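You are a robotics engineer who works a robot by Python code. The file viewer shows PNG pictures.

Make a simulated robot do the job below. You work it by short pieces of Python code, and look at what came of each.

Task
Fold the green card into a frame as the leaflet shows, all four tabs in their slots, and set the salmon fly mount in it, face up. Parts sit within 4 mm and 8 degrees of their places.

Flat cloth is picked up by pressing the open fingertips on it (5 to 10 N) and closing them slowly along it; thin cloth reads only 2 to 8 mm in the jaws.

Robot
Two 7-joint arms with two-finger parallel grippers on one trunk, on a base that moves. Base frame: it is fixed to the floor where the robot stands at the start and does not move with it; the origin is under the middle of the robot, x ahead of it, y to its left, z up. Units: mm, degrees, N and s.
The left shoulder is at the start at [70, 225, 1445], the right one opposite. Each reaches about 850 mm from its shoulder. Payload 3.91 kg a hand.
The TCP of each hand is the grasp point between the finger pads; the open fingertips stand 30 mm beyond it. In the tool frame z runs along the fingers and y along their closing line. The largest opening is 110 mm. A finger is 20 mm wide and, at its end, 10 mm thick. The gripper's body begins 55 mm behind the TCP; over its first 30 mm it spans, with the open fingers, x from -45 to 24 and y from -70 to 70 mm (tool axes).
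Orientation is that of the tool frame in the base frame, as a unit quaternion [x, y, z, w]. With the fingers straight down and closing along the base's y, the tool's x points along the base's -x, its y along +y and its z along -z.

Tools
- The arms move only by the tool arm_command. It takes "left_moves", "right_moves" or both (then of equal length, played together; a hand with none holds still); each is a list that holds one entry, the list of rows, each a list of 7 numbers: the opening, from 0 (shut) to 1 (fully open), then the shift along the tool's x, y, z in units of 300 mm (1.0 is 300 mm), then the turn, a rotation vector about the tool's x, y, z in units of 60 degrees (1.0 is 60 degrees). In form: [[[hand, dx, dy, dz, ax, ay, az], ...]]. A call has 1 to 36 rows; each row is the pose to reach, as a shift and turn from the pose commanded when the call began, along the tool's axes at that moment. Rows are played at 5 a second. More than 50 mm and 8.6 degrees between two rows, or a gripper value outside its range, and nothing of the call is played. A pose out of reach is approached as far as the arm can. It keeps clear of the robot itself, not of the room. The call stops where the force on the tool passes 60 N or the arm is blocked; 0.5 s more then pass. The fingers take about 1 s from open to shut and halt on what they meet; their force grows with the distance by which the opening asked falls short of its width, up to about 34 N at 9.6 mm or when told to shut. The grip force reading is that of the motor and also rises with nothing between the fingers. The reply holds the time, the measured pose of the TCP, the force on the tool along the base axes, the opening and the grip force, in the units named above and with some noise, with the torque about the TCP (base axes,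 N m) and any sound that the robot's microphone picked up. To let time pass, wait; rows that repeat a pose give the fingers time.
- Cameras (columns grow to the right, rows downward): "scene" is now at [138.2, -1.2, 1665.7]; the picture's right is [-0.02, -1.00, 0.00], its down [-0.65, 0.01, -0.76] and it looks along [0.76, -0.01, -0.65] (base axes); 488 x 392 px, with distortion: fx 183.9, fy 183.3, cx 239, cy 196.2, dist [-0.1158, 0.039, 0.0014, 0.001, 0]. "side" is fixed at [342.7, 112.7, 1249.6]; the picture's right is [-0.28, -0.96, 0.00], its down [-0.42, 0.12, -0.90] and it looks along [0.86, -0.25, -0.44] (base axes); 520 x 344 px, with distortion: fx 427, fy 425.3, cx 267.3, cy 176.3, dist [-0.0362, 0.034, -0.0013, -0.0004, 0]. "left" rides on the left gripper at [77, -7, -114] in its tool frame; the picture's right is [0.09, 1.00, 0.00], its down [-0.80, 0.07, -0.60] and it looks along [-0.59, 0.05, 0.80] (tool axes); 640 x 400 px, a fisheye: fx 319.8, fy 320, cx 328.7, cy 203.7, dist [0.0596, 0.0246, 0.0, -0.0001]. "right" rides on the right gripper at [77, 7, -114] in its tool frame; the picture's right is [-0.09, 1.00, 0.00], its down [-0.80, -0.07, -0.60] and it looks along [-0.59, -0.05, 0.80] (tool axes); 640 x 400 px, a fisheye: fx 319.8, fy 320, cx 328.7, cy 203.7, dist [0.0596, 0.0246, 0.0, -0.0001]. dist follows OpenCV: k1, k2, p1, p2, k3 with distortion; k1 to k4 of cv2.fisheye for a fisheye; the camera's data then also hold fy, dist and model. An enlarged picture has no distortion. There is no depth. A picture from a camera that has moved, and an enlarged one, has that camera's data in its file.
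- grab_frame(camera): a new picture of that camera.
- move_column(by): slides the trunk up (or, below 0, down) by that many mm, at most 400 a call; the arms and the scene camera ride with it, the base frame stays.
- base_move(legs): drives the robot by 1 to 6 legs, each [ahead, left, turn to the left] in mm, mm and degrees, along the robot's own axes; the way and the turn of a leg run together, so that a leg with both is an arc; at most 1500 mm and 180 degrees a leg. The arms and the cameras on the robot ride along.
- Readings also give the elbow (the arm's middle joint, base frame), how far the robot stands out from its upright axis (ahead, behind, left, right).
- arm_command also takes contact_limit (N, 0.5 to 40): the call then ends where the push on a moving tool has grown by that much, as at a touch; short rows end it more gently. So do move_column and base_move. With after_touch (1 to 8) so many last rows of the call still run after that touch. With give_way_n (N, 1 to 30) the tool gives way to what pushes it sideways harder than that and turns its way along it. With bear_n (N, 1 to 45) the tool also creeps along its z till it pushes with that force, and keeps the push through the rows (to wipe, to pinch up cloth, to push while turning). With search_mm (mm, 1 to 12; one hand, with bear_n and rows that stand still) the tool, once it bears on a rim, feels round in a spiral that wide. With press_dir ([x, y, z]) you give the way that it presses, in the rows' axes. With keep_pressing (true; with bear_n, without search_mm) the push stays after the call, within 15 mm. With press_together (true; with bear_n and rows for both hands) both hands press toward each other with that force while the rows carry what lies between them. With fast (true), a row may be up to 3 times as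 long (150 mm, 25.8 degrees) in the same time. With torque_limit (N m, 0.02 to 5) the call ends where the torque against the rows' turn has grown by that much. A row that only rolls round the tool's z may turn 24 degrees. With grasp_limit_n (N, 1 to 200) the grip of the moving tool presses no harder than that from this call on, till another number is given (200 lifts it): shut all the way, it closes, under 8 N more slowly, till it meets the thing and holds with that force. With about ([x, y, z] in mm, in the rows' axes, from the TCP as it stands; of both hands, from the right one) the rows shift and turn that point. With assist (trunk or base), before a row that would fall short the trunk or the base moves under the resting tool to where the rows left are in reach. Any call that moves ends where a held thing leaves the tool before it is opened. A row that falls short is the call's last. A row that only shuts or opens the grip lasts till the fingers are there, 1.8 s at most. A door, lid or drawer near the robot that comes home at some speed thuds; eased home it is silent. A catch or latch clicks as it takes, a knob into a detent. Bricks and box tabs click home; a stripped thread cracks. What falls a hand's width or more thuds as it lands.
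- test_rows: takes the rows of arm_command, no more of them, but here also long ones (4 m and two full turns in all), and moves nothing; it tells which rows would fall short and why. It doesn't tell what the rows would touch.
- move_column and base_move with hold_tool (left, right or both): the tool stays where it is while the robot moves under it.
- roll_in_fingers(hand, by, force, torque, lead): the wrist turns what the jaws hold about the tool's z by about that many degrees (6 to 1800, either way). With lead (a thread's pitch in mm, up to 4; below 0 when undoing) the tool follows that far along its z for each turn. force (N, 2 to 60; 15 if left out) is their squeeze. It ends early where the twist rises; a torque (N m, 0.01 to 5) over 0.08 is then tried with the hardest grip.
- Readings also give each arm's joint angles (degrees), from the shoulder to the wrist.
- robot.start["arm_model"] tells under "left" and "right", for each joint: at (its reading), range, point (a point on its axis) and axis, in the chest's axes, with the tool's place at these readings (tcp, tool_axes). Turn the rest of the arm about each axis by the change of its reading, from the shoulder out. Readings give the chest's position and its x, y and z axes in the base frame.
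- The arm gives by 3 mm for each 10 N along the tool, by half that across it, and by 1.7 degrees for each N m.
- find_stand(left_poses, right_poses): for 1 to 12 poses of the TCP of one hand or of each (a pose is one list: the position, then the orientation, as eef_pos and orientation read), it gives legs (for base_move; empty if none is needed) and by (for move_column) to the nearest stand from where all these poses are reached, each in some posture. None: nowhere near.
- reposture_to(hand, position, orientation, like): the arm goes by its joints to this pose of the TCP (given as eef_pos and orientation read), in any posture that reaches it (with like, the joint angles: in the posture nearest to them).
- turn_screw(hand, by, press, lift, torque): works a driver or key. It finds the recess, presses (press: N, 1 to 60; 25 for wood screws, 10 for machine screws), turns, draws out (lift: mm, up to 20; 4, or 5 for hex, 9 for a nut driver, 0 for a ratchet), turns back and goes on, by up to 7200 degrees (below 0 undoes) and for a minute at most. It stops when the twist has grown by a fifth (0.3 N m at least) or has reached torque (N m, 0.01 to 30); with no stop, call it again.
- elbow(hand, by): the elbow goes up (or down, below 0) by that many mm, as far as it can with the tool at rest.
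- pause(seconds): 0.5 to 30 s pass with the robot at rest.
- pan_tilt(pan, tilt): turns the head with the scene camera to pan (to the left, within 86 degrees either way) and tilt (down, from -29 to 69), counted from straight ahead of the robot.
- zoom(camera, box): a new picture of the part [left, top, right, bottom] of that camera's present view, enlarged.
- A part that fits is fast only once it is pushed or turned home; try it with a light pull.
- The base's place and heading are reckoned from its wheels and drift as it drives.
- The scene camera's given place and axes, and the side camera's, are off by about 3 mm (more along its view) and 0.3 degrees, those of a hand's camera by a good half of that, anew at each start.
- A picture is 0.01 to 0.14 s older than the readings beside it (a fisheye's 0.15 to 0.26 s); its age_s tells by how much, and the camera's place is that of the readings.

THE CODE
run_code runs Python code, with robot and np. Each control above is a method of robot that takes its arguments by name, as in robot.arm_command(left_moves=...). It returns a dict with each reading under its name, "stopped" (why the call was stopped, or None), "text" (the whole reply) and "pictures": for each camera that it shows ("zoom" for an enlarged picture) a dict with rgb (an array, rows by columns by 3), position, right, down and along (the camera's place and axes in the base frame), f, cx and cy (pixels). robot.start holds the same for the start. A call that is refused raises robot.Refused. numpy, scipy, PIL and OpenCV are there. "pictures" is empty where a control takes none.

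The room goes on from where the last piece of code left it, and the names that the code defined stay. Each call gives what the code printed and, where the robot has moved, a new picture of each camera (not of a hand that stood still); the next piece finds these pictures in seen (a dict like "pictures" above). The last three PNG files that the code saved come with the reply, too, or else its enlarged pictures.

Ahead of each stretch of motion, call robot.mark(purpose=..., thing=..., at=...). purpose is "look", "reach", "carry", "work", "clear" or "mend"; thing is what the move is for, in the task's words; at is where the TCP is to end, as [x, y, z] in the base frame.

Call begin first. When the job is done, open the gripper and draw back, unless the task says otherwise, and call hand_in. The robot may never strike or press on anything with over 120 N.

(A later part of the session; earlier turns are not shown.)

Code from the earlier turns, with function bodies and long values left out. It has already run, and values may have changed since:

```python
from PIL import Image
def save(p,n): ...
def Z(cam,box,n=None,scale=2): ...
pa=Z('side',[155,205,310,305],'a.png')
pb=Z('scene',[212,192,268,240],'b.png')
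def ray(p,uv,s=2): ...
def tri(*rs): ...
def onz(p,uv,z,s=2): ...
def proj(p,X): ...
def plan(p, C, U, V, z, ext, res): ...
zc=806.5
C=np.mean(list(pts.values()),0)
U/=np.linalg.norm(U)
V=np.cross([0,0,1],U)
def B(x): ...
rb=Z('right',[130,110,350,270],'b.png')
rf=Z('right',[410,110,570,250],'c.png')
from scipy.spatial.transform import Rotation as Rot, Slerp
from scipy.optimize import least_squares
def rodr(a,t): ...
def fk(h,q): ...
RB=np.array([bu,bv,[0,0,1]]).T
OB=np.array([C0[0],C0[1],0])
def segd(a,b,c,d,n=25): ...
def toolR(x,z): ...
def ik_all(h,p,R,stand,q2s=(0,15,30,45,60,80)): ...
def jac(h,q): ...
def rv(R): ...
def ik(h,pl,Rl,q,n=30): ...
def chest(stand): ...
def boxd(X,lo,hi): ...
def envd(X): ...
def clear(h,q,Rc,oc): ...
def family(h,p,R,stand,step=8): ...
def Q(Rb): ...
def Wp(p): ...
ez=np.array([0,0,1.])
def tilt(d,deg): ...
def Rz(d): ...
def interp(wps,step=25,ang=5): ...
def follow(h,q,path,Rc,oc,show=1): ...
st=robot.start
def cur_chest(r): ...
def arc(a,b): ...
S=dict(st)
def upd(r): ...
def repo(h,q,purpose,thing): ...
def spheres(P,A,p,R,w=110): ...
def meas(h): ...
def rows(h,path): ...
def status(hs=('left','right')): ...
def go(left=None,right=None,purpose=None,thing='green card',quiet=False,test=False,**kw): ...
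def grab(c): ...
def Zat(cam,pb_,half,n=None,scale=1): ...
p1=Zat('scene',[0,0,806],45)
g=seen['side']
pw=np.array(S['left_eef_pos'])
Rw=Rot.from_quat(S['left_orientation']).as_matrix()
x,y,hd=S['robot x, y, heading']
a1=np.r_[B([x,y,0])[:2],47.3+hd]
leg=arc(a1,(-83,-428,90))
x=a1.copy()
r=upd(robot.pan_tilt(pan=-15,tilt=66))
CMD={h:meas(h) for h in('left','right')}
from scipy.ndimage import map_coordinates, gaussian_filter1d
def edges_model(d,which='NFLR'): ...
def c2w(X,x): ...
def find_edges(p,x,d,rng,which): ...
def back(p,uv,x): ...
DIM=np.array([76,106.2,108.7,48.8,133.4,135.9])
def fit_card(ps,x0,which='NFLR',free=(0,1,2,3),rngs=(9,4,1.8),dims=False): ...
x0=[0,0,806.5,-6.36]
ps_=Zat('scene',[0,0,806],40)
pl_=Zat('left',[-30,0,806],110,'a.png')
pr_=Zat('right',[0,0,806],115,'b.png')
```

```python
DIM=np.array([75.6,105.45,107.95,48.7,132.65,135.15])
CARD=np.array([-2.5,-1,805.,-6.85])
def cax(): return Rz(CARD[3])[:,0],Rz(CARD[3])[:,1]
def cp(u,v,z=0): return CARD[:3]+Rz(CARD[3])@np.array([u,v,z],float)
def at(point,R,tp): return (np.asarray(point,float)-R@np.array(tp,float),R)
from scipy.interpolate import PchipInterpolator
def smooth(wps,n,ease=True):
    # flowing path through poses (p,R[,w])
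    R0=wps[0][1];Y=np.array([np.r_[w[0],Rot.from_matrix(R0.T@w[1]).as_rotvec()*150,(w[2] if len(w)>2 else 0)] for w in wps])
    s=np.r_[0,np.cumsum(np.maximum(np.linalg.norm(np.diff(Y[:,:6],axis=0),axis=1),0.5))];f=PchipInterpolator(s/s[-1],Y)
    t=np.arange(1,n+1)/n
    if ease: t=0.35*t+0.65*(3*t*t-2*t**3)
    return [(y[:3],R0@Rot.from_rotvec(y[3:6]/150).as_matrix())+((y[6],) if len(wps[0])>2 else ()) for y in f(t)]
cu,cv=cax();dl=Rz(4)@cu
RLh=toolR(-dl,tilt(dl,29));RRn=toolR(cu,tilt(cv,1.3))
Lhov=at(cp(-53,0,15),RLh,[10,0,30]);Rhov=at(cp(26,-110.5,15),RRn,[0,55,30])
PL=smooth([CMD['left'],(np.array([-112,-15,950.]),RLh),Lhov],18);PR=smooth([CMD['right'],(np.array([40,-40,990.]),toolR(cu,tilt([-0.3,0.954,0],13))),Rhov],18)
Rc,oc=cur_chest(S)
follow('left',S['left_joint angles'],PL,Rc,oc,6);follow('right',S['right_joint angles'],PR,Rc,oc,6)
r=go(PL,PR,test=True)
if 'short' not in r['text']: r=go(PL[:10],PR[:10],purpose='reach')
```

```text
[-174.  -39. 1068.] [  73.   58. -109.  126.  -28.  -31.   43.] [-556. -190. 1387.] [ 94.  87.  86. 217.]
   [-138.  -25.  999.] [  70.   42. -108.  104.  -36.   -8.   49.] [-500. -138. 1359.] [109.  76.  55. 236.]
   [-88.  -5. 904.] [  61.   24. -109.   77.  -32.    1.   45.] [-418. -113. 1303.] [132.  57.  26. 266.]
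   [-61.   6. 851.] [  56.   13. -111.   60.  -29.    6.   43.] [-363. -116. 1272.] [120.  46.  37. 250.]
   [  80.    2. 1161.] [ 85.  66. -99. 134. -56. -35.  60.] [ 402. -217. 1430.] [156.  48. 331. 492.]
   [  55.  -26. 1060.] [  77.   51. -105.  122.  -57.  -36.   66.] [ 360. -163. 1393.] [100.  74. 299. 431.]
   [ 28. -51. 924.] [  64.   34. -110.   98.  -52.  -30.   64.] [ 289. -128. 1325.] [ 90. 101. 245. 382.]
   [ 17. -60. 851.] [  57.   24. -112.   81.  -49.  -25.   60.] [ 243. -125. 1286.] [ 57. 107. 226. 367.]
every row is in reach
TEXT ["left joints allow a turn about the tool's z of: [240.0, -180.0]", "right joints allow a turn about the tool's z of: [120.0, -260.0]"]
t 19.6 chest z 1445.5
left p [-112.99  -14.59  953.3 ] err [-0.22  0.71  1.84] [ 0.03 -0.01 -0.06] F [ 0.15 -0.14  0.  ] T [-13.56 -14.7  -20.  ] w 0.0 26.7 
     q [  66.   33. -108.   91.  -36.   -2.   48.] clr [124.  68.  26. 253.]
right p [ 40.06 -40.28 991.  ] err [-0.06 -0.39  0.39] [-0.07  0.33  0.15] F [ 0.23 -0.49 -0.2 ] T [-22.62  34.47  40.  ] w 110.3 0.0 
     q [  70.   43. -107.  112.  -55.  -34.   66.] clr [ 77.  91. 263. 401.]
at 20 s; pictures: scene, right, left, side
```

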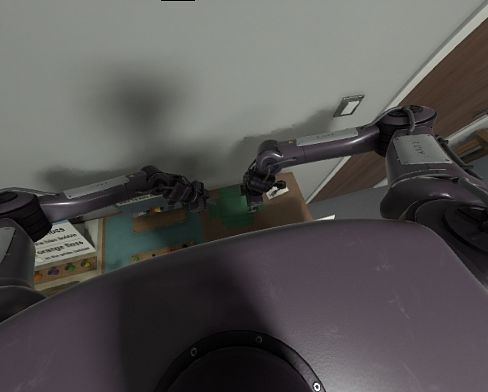

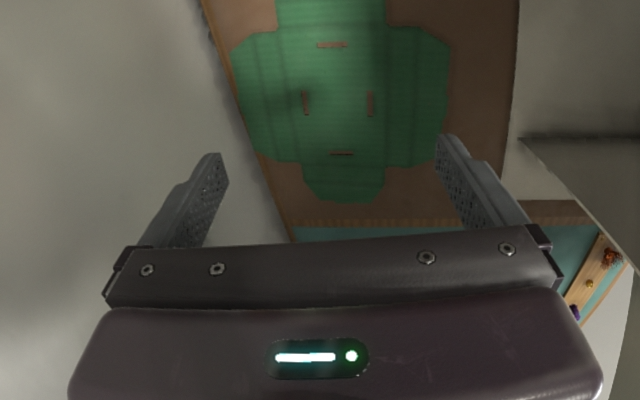

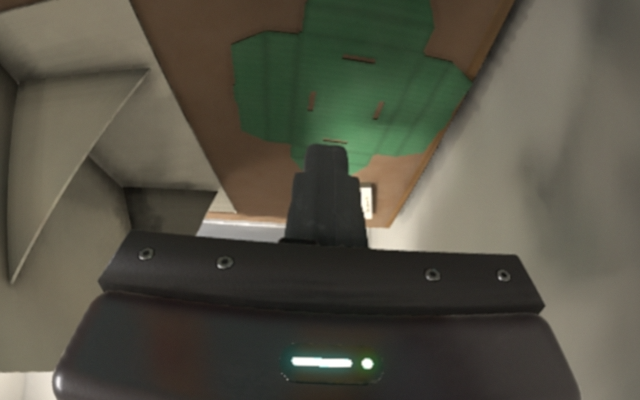

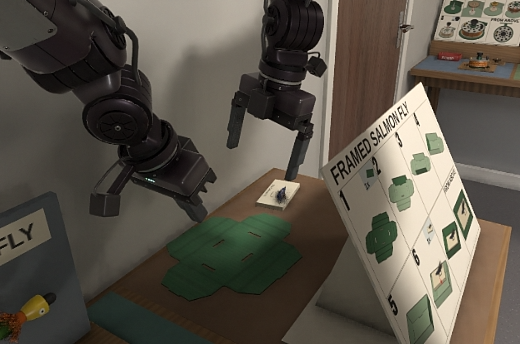

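```python
pw=np.array(st['right_eef_pos']);Rw=Rot.from_quat(st['right_orientation']).as_matrix()
for p,uv in((rb,(590,450)),(rb,(644,612)),(rf,(186,380)),(rf,(160,590))):
    o,d=ray(p,uv);o=Rw.T@(o-pw);d=Rw.T@d;print(o,o+d*(30-o[2])/d[2])
pl2=Zat('left',[-20,0,805],150);pr2=Zat('right',[0,0,805],140)
for n,p in(('left',pl2),('right',pr2)): print(n,fit_card([p],CARD),fit_card([p],CARD,free=(0,1,3))[0])
print(fit_card([pl2,pr2,pl_,pr_],CARD,dims=True))
p=Z('side',[0,60,240,290],'a.png')
```

```text
[  76.4     7.43 -115.69] [  7.4  -56.09  30.  ]
[  76.4     7.43 -115.69] [-11.53 -56.    30.  ]
[  76.4     7.43 -115.69] [ 7.74 56.11 30.  ]
[  76.4     7.43 -115.69] [-11.37  56.24  30.  ]
left (array([ -1.74,  -1.19, 805.91,  -6.83]), 0.17, 137) [ -1.    -1.12 805.    -6.85]
right (array([ -1.68,  -1.  , 803.97,  -6.78]), 0.11, 131) [ -0.89  -1.34 805.    -6.76]
(array([ -2.04,  -1.28, 804.82,  -6.78]), 0.48, 528, array([ 75.42, 105.7 , 108.06,  48.74, 132.08, 134.65]))
at 20 s; pictures: a.png
```

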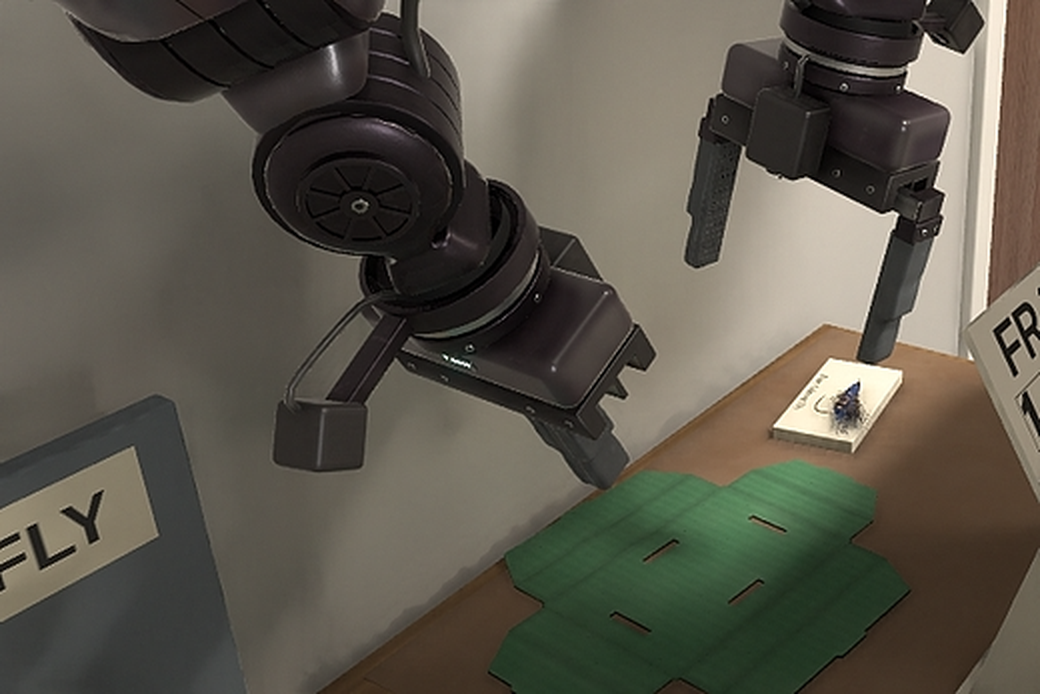

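```python
CARD=np.array([-1.7,-1.15,804.8,-6.8]);cu,cv=cax()
Lhov=at(cp(-52,0,5),RLh,[10,0,30]);Rhov=at(cp(26,-109.5,5),RRn,[0,55,30])
r=go(smooth([CMD['left'],Lhov],9),smooth([CMD['right'],Rhov],9),purpose='reach')
def press(h,n,rows_=5,keep=True,**kw):
    d=CMD[h][1].T@-ez
    r=go(**{h:[CMD[h]]*rows_},bear_n=n,press_dir=d.tolist(),**({'keep_pressing':True} if keep else {}),**kw)
    CMD[h]=(meas(h)[0]-ez*0.27*n,CMD[h][1]);return r
pl3=Zat('left',[-10,0,805],230);pr3=Zat('right',[0,0,805],230)
for n,p in(('left',pl3),('right',pr3)): print(n,fit_card([p],CARD),fit_card([p],CARD,free=(0,1,3))[0])
r=press('left',16,purpose='work')
p,R=meas('left');print('tip edge',p+R@np.array([10,0,30]))
```

```text
TEXT ["left joints allow a turn about the tool's z of: [240.0, -220.0]", "right joints allow a turn about the tool's z of: [270.0, -250.0]"]
t 21.9 chest z 1445.1
left p [-58.02   5.31 840.5 ] err [ 1.1   0.02 -0.39] [ 0.05 -0.12  0.06] F [-0.15  0.14  0.2 ] T [-21.48   6.21 -10.  ] w 0.0 26.4 
     q [  54.   12. -110.   58.  -29.    5.   41.] clr [116.  48.  33. 243.]
right p [ 17.33 -57.54 842.2 ] err [-0.3   1.5   1.16] [ 0.13 -0.05 -0.  ] F [-0.07 -0.07 -0.2 ] T [-63.3   -9.62  20.  ] w 110.3 0.0 
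     q [  56.   24. -112.   79.  -48.  -25.   59.] clr [ 54. 109. 227. 368.]
left (array([ -2.18,  -1.38, 803.53,  -6.83]), 0.2, 123) [ -2.6   -0.79 804.8   -6.67]
right (array([ -3.36,  -0.18, 803.05,  -6.59]), 0.05, 83) [ -3.05  -0.44 804.8   -6.66]
TEXT ["left joints allow a turn about the tool's z of: [240.0, -220.0]"]
t 23.1 chest z 1447.0
left p [-58.36   4.81 832.6 ] err [ 0.77 -0.49 -8.29] [ 0.07 -0.38 -0.09] F [-2.24 -2.28 17.5 ] T [-92.7  17.5 -10. ] w 0.0 26.6 
     q [  52.   11. -110.   54.  -28.    7.   40.] clr [116.  48.  29. 239.]
right p [ 17.19 -59.31 841.7 ] err [-0.44 -0.27  0.66] [ 0.13 -0.05 -0.  ] F [-0.44  0.41 -0.1 ] T [ 6.78  7.35 20.  ] w 110.3 0.0 
     q [  56.   24. -112.   79.  -48.  -25.   59.] clr [ 53. 111. 227. 367.]
tip edge [-52.36   4.55 801.55]
at 23 s; pictures: scene, right, left, side, 058_zoom.png, 060_zoom.png
```

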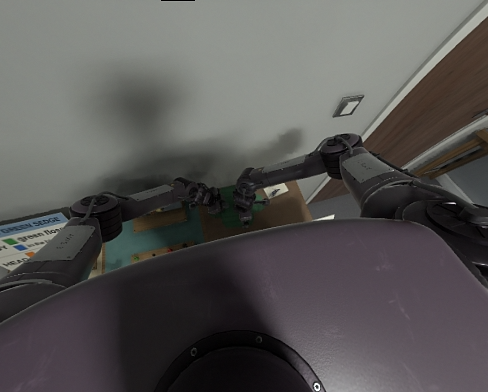

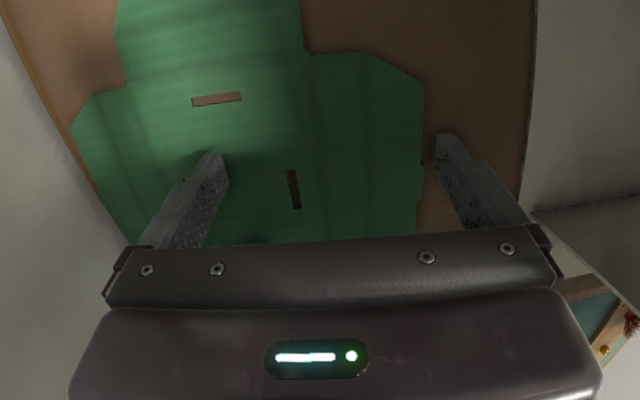

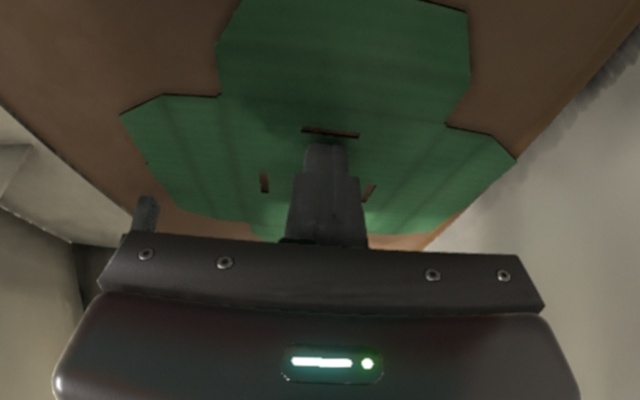

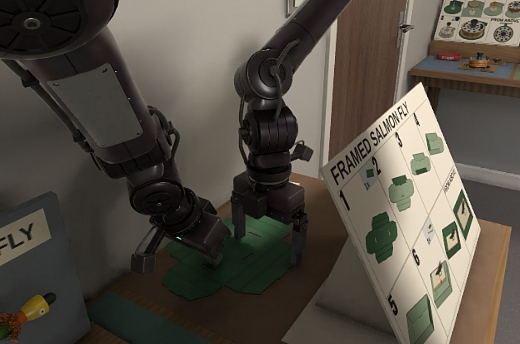

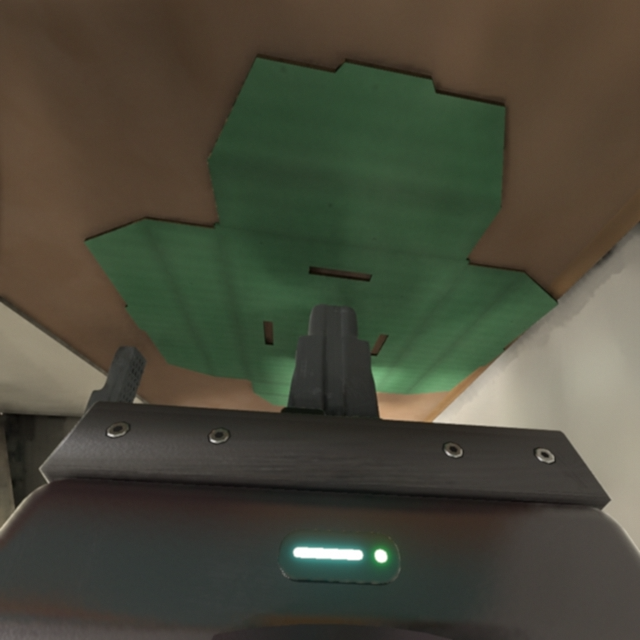

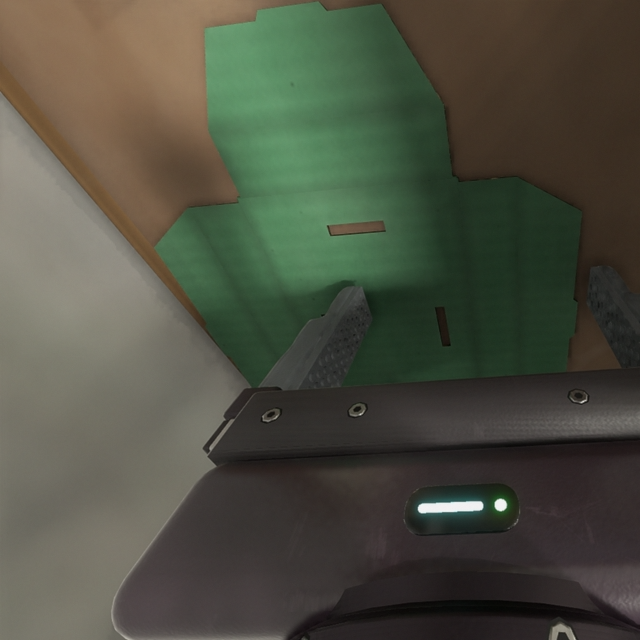

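```python
_go=go
def avg(h,n=8):
    A=[]
    for i in range(n):
        r=robot.grab_frame(camera='scene')
        if h+'_eef_pos' not in r: print(list(r));return
        upd(r);A.append(np.r_[meas(h)[0],RB.T@np.array(S[h+'_ft_force']),1000*RB.T@np.array(S[h+'_ft_torque'])])
    return np.mean(A,0),np.std(A,0)
def tipc(h,tp):
    p,R=meas(h);return Rz(CARD[3]).T@(p+R@np.array(tp,float)-CARD[:3])
CARD=np.array([-2.5,-0.6,803.5,-6.7]);cu,cv=cax()
r=go(right=interp([CMD['right'],at(cp(26,-109,-3.5),RRn,[0,55,30])],1.3),purpose='reach',contact_limit=3)
print(tipc('right',[0,55,30]),tipc('right',[0,-55,30]));print(avg('right'))
p=Z('right',[390,100,490,190],'a.png',1);p=Z('left',[110,150,190,230],'b.png',1);p=Z('side',[215,215,325,295],'c.png')
```

```text
TEXT ["right joints allow a turn about the tool's z of: [270.0, -250.0]"]
t 25.1 chest z 1446.9
left p [-58.28   4.74 832.6 ] err [ 0.07 -0.07  4.32] [ 0.17 -0.34 -0.07] F [-2.07 -1.36 15.4 ] T [-40.69 -44.1  -10.  ] w 0.0 26.8 
     q [  52.   11. -110.   54.  -28.    7.   40.] clr [116.  48.  30. 239.]
right p [ 16.42 -57.79 834.  ] err [-0.66  0.18  2.76] [ 0.13 -0.05 -0.  ] F [ 0.08 -0.35  0.4 ] T [ 29.97 -41.25  30.  ] w 110.3 0.1 
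     q [  55.   23. -112.   77.  -46.  -24.   58.] clr [ 54. 110. 226. 367.]
[  25.34 -108.82   -0.87] [25.63  1.14  1.89]
['stopped', 'text', 'taken', 'pictures']
None
at 25 s; pictures: scene, right, side, a.png, b.png, c.png
```

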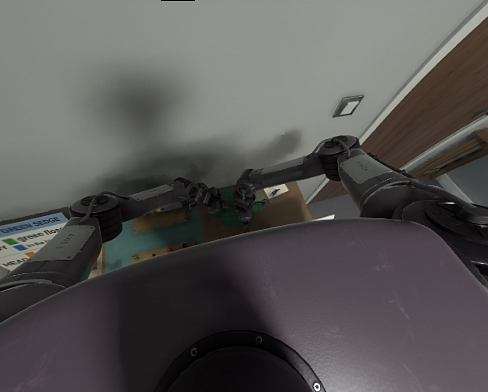

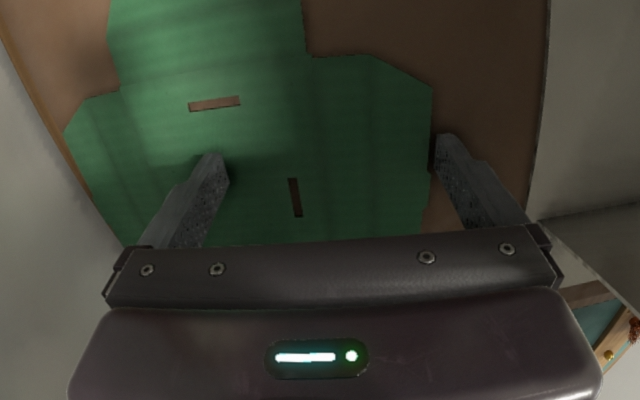

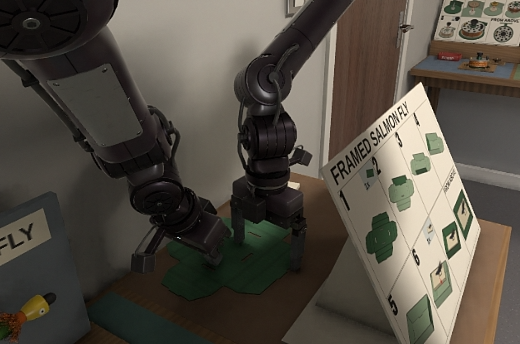

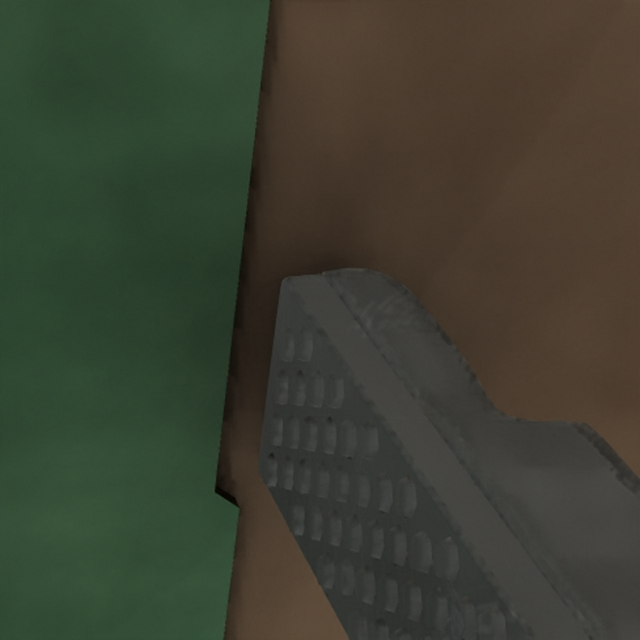

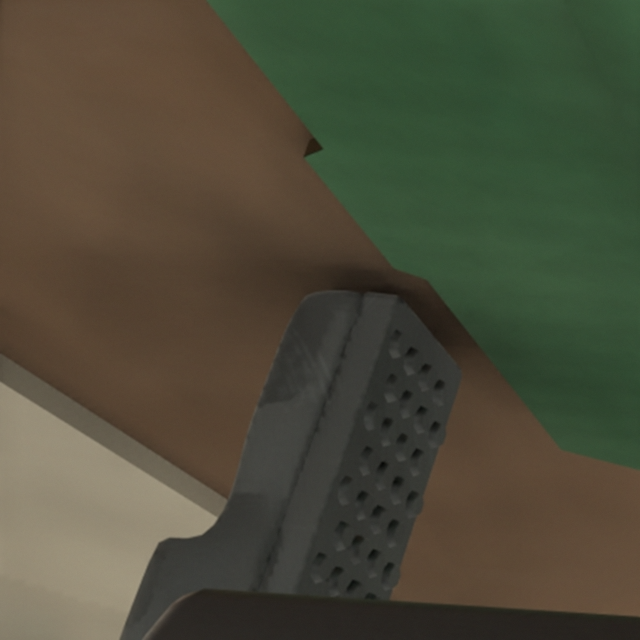

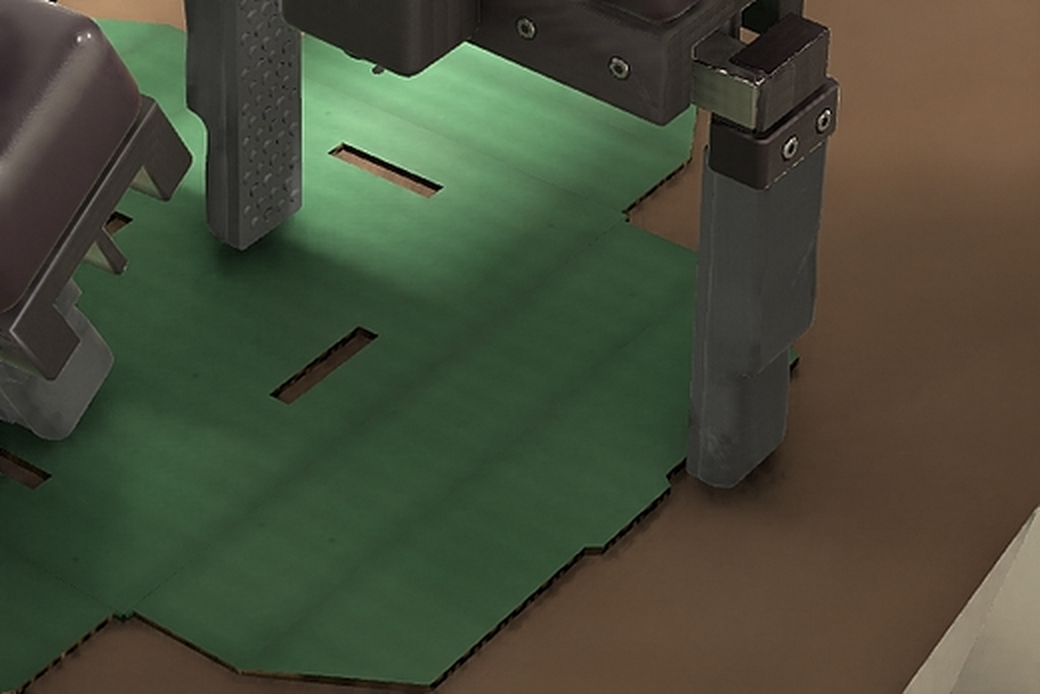

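```python
def go(*a,**k):
    import io,contextlib
    b=io.StringIO()
    with contextlib.redirect_stdout(b): r=_go(*a,**{**k,'quiet':True})
    if k.get('test'): print(b.getvalue());return r
    ex=[l for l in r['text'].split('\n') if not l.startswith(('time','left_','right_','trunk travel','robot x','stands out','chest','head pan')) and 'joints allow' not in l]
    if ex: print('TEXT',ex)
    if not k.get('quiet'): print('t',r['time'],'chest z',S['chest position'][2]);status()
    return r
r=press('right',4,rows_=4,keep=False)
print(tipc('right',[0,55,30]),tipc('right',[0,-55,30]))
p=Z('right',[390,100,490,190],'a.png',1);p=Z('left',[110,150,190,230],'b.png',1)
```

```text
t 26.2 chest z 1446.9
left p [-58.36   4.81 832.6 ] err [0.   0.   4.32] [ 0.17 -0.34 -0.07] F [-2.34 -1.65 14.6 ] T [-57.09  11.86  10.  ] w 0.0 26.4 
     q [  52.   11. -110.   54.  -28.    7.   40.] clr [116.  47.  29. 239.]
right p [ 14.94 -56.29 831.9 ] err [-2.14  1.68  0.66] [-0.06  0.12 -0.1 ] F [-0.73  0.68  2.9 ] T [-122.1    44.62  -10.  ] w 110.2 0.1 
     q [  55.   22. -112.   76.  -46.  -24.   58.] clr [ 53. 109. 226. 367.]
[  23.52 -107.62   -2.77] [24.01  2.36 -0.41]
at 26 s; pictures: scene, side, a.png, b.png
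```

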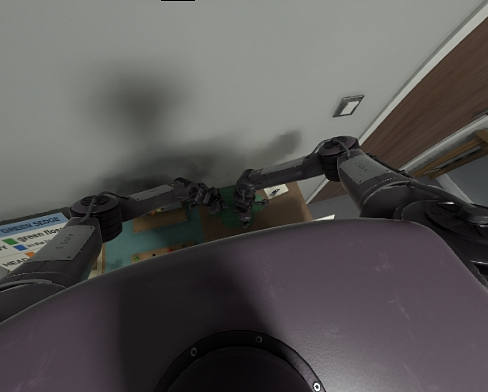

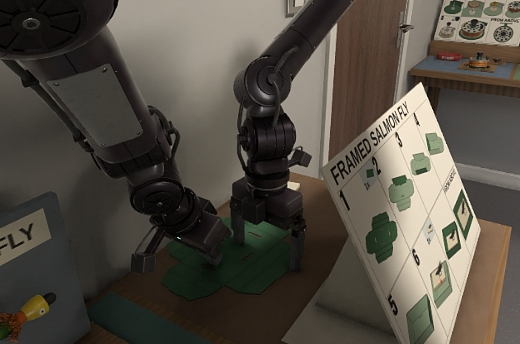

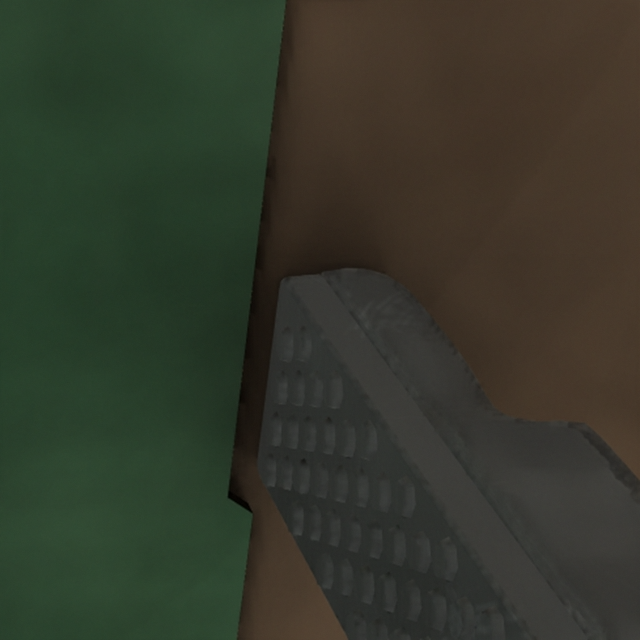

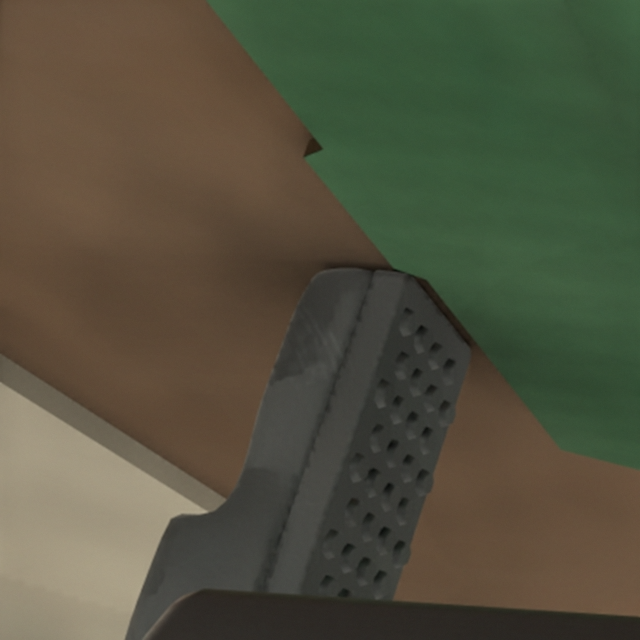

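```python
CARD[2]=802.3
p,R=CMD['right']
r=go(right=interp([(p,R),(p+cv*3.0+cu*1.2,R)],1.0),purpose='work')
print(tipc('right',[0,55,30]),tipc('right',[0,-55,30]))
p=Z('right',[390,100,490,190],'a.png',1);p=Z('left',[110,150,190,230],'b.png',1)
```

```text
t 27.1 chest z 1446.4
left p [-58.28   4.74 832.6 ] err [ 0.07 -0.07  4.32] [ 0.22 -0.44 -0.05] F [-1.95 -0.79 16.1 ] T [-56.52  -2.27 -10.  ] w 0.0 27.1 
     q [  52.   10. -110.   54.  -28.    7.   40.] clr [115.  48.  30. 238.]
right p [ 15.07 -56.   831.6 ] err [-1.41 -2.55  0.78] [-0.35  0.26 -0.1 ] F [-2.58 -2.65  3.8 ] T [-150.93   57.62 -120.  ] w 110.3 0.0 
     q [  55.   22. -112.   75.  -46.  -23.   57.] clr [ 54. 108. 225. 367.]
[  23.56 -107.48   -1.58] [24.05  2.5   0.19]
at 27 s; pictures: scene, side, a.png, b.png
```

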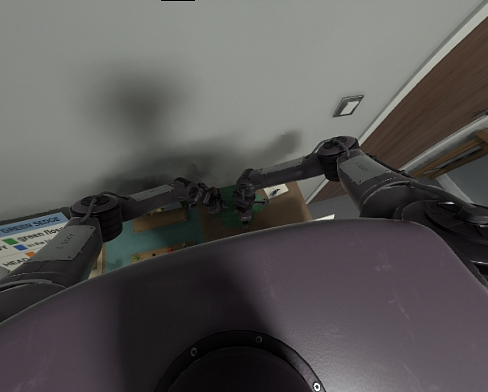

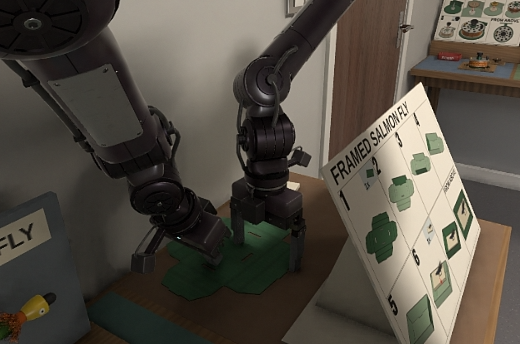

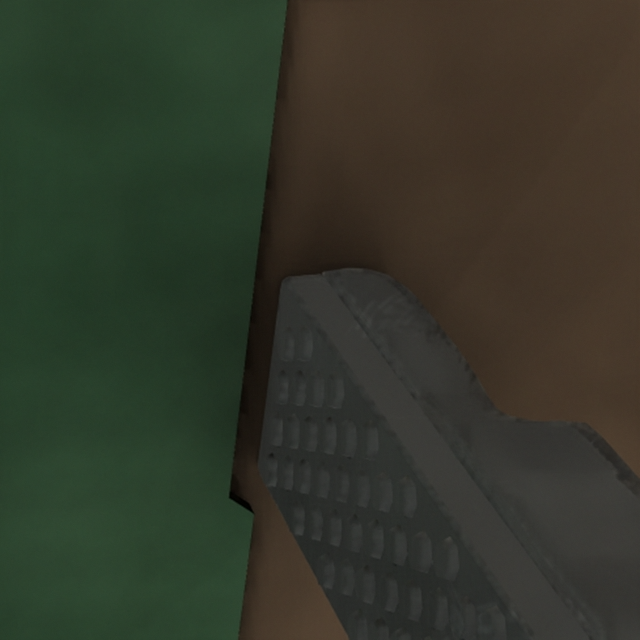

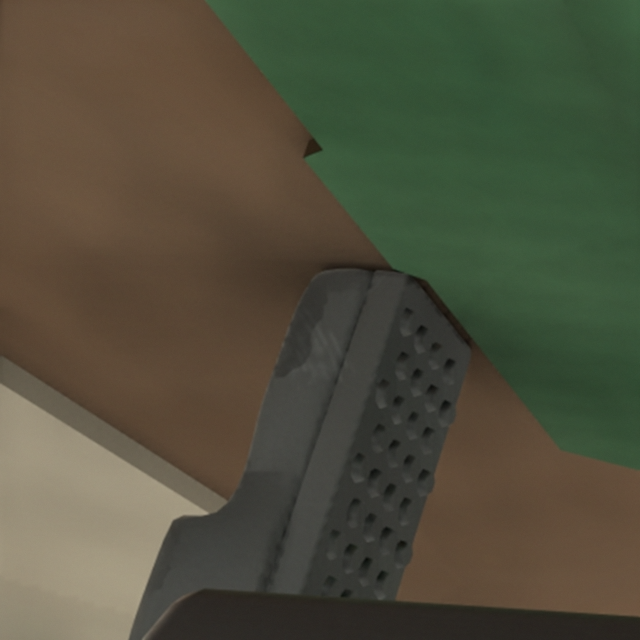

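```python
p,R=CMD['right']
r=go(right=interp([(p,R),(p+cv*3.6,R)],1.0),purpose='work')
print(tipc('right',[0,55,30]),tipc('right',[0,-55,30]))
p=Z('right',[390,100,490,190],'a.png',1);p=Z('left',[110,150,190,230],'b.png',1)
```

```text
t 28.2 chest z 1446.3
left p [-58.21   4.81 832.6 ] err [0.14 0.01 4.32] [ 0.22 -0.44 -0.05] F [-3.28 -1.05 15.5 ] T [-61.6  -52.02  10.  ] w 0.0 26.4 
     q [  52.   10. -110.   54.  -28.    7.   40.] clr [115.  48.  30. 238.]
right p [ 17.28 -54.5  831.4 ] err [ 0.37 -4.62  0.58] [-0.31  0.15 -0.1 ] F [-1.15 -4.93  3.6 ] T [-127.18   -5.12 -110.  ] w 110.3 0.0 
     q [  55.   22. -112.   75.  -47.  -23.   57.] clr [ 56. 106. 225. 369.]
[  25.63 -105.7    -1.83] [26.12  4.28  0.04]
at 28 s; pictures: scene, side, a.png, b.png
```

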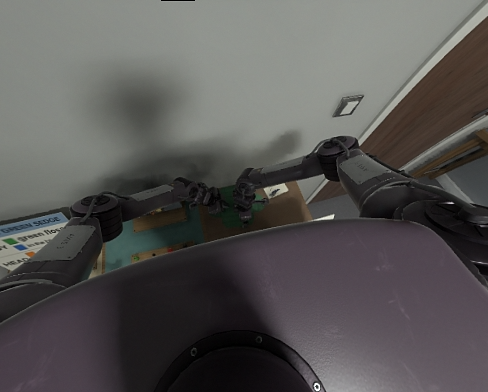

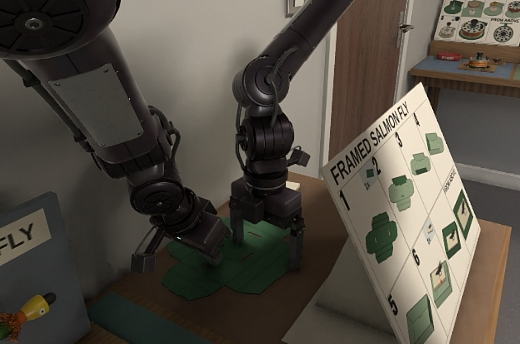

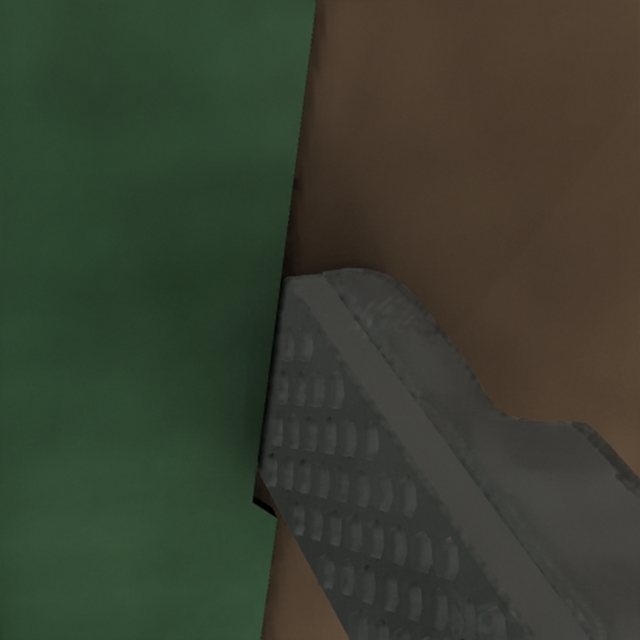

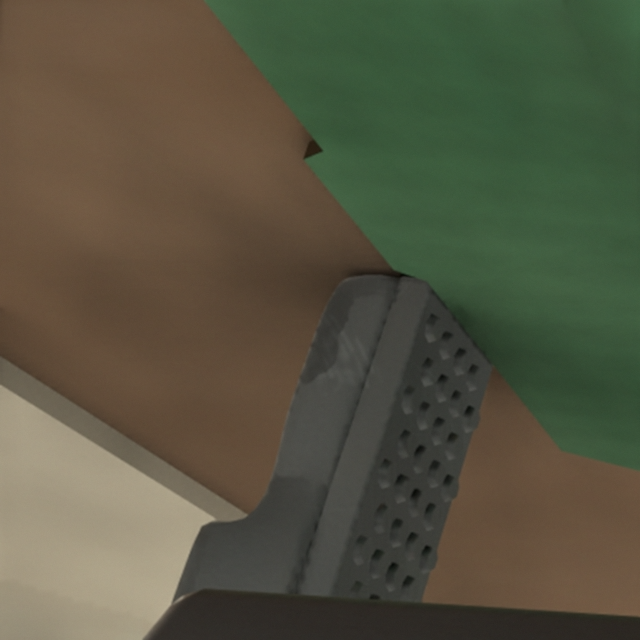

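```python
pS,R=CMD['right']
def arcp(a,r=26.0): a=np.radians(a);return pS+cv*(0.6+r*(1-np.cos(a)))+ez*r*np.sin(a)
r=go(right=[(arcp(a),R) for a in(2,5,9,14,20,27,34,40,45)],purpose='work')
print(tipc('right',[0,55,30]),tipc('right',[0,-55,30]))
def look():
    Z('right',[300,30,540,250],'a.png',1);Z('left',[90,70,330,260],'b.png',1);Z('side',[195,205,325,300],'c.png')
look()
```

```text
t 30.5 chest z 1446.9
left p [-56.82   7.06 832.6 ] err [1.54 2.26 4.32] [ 0.33 -0.43 -0.07] F [-2.19 -1.93 16.3 ] T [-55.39 -30.54  10.  ] w 0.0 26.7 
     q [  52.   10. -110.   54.  -28.    7.   40.] clr [116.  48.  29. 238.]
right p [ 18.75 -41.84 849.4 ] err [ 0.89 -0.13  0.2 ] [ 0.05  0.16 -0.1 ] F [-0.5   0.05 -0.6 ] T [ 14.7  -13.56   0.  ] w 110.3 0.0 
     q [  57.   24. -111.   77.  -49.  -23.   58.] clr [ 71.  96. 224. 374.]
[ 25.59 -92.77  15.83] [26.07 17.2  18.39]
at 30 s; pictures: scene, right, side, a.png, b.png, c.png
```

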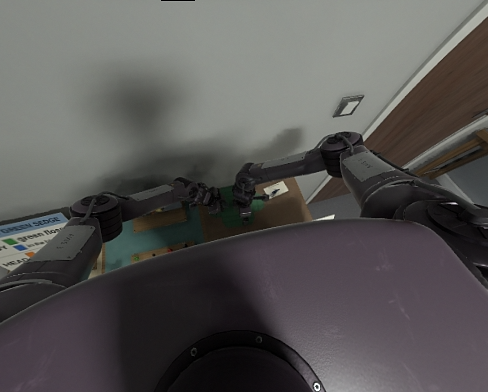

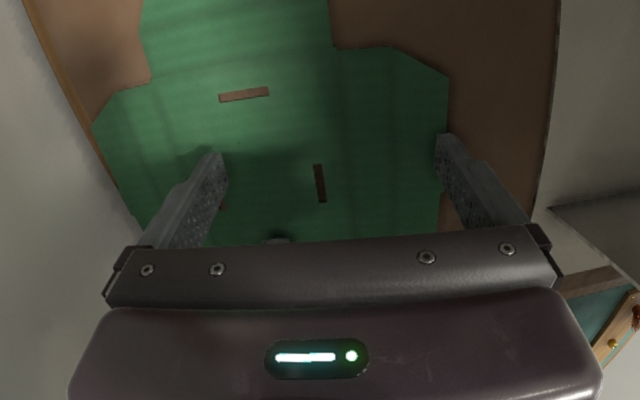

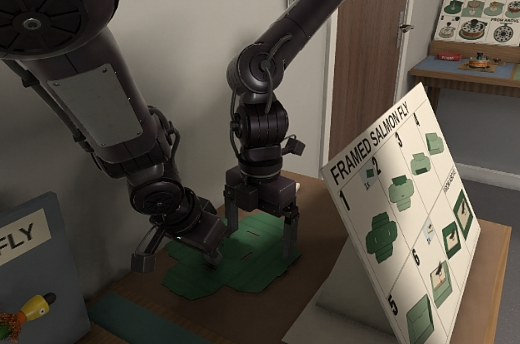

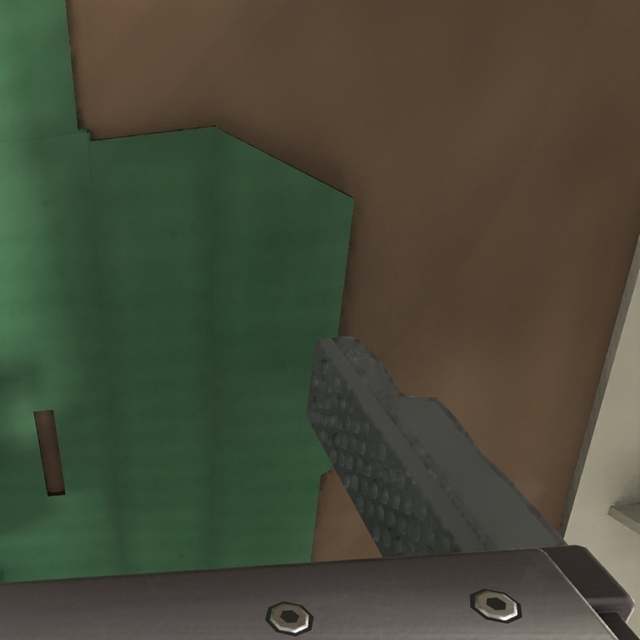

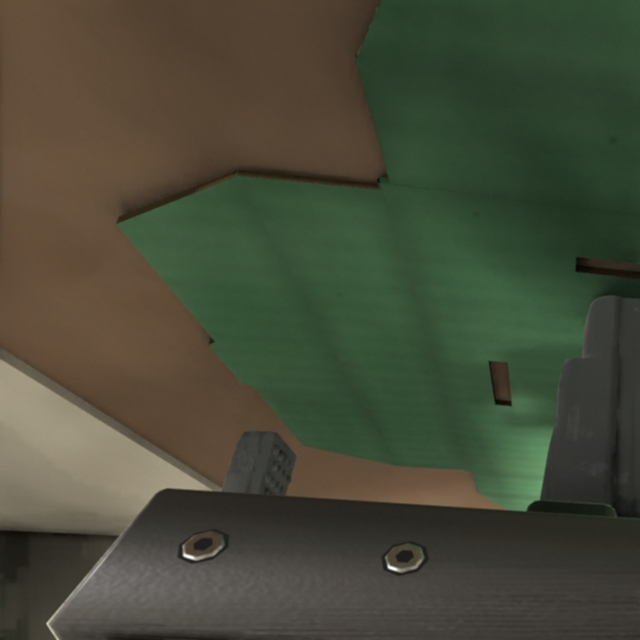

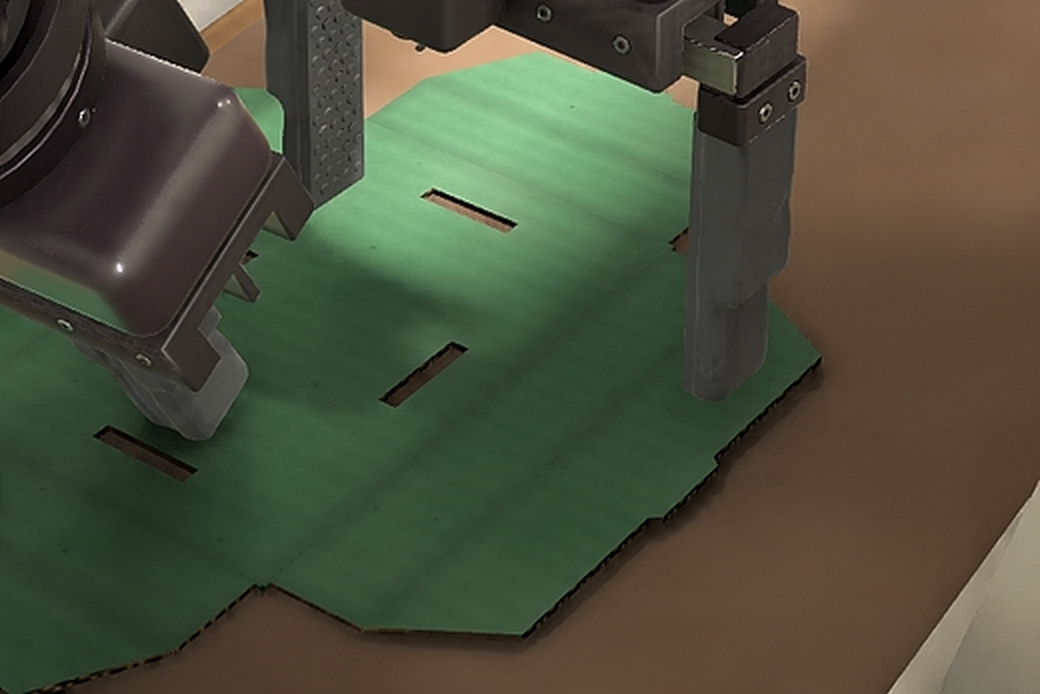

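```python
pl4=Zat('left',[-20,-20,803],230);pr4=Zat('right',[0,-20,803],230)
for n,p in(('left',pl4),('right',pr4)): print(n,fit_card([p],CARD,'FLR'))
def wc(X): return Rz(CARD[3]).T@(B(X)-CARD[:3])
a_=Z('right',[300,30,540,250]);b_=Z('left',[90,70,330,260]);c_=Z('side',[195,205,325,300])
xl=fit_card([pl4],CARD,'FLR')[0];xr=fit_card([pr4],CARD,'FLR')[0]
def onu(p,uv,u,x,s=1,ax=0):
    o,d=ray(p,uv,s);o=Rz(x[3]).T@(B(o)-x[:3]);d=Rz(x[3]).T@RB.T@d;return o+d*(u-o[ax])/d[ax]
print(onu(a_,(91,141),75.6,xr),onu(a_,(215,126),75.6,xr),onu(a_,(353,198),59,xr))
print(onu(b_,(379,188),-75.6,xl),onu(b_,(237,175),-75.6,xl),onu(b_,(118,222),-59,xl))
p=Z('side',[225,272,275,302],'a.png')
```

```text
left (array([ -0.84,  -0.3 , 802.99,  -5.5 ]), 0.12, 88)
right (array([ -1.9 ,   1.86, 803.08,  -5.77]), 0.05, 50)
[ 75.6  -51.33  -3.26] [ 75.6  -77.21  -3.99] [  59.  -106.5   -1.3]
[-75.6  -51.18  -0.38] [-75.6  -76.33   0.36] [ -59.   -105.31    1.25]
at 30 s; pictures: a.png
```

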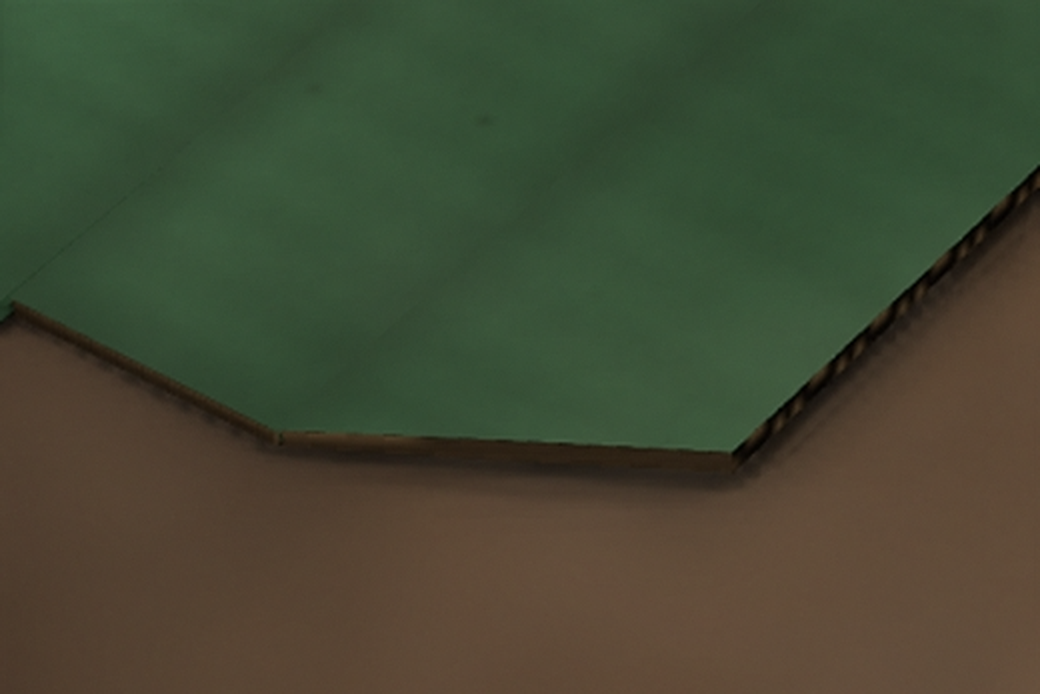

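```python
CARD=np.array([-1.2,1.5,802.3,-5.7]);cu,cv=cax();RRn=toolR(cu,tilt(cv,1.3))
def padN(u,v,z,R=None,w=110): return at(cp(u,v,z),RRn if R is None else R,[0,w/2,30])
r=go(right=smooth([CMD['right'],padN(26,-107,13),padN(26,-109.5,4),padN(26,-108.5,-2.2)],7)+[padN(26,-106.5,-2.4),padN(26,-104.5,-2.4),padN(26,-103,-2.2)],purpose='mend')
print(tipc('right',[0,55,30]),tipc('right',[0,-55,30]))
def look2():
    Z('right',[390,100,490,190],'a.png',1);Z('left',[100,100,240,240],'b.png',1);Z('side',[215,225,315,300],'c.png')
look2()
```

```text
t 32.6 chest z 1446.4
left p [-56.75   6.99 832.6 ] err [1.61 2.19 4.32] [ 0.42 -0.36 -0.  ] F [-2.11 -0.37 16.2 ] T [-49.74   5.07  30.  ] w 0.0 26.5 
     q [  52.   10. -110.   54.  -28.    7.   40.] clr [118.  46.  30. 239.]
right p [ 20.45 -54.3  830.5 ] err [ 0.62 -4.76 -0.84] [-0.38 -0.02  0.28] F [ 1.3  -2.42  6.5 ] T [-42.39  -1.71 -40.  ] w 110.3 0.1 
     q [  55.   23. -112.   75.  -47.  -23.   55.] clr [ 57. 105. 229. 375.]
[  27.39 -107.88   -2.68] [26.84  2.1  -0.91]
at 33 s; pictures: scene, right, side, a.png, b.png, c.png
```

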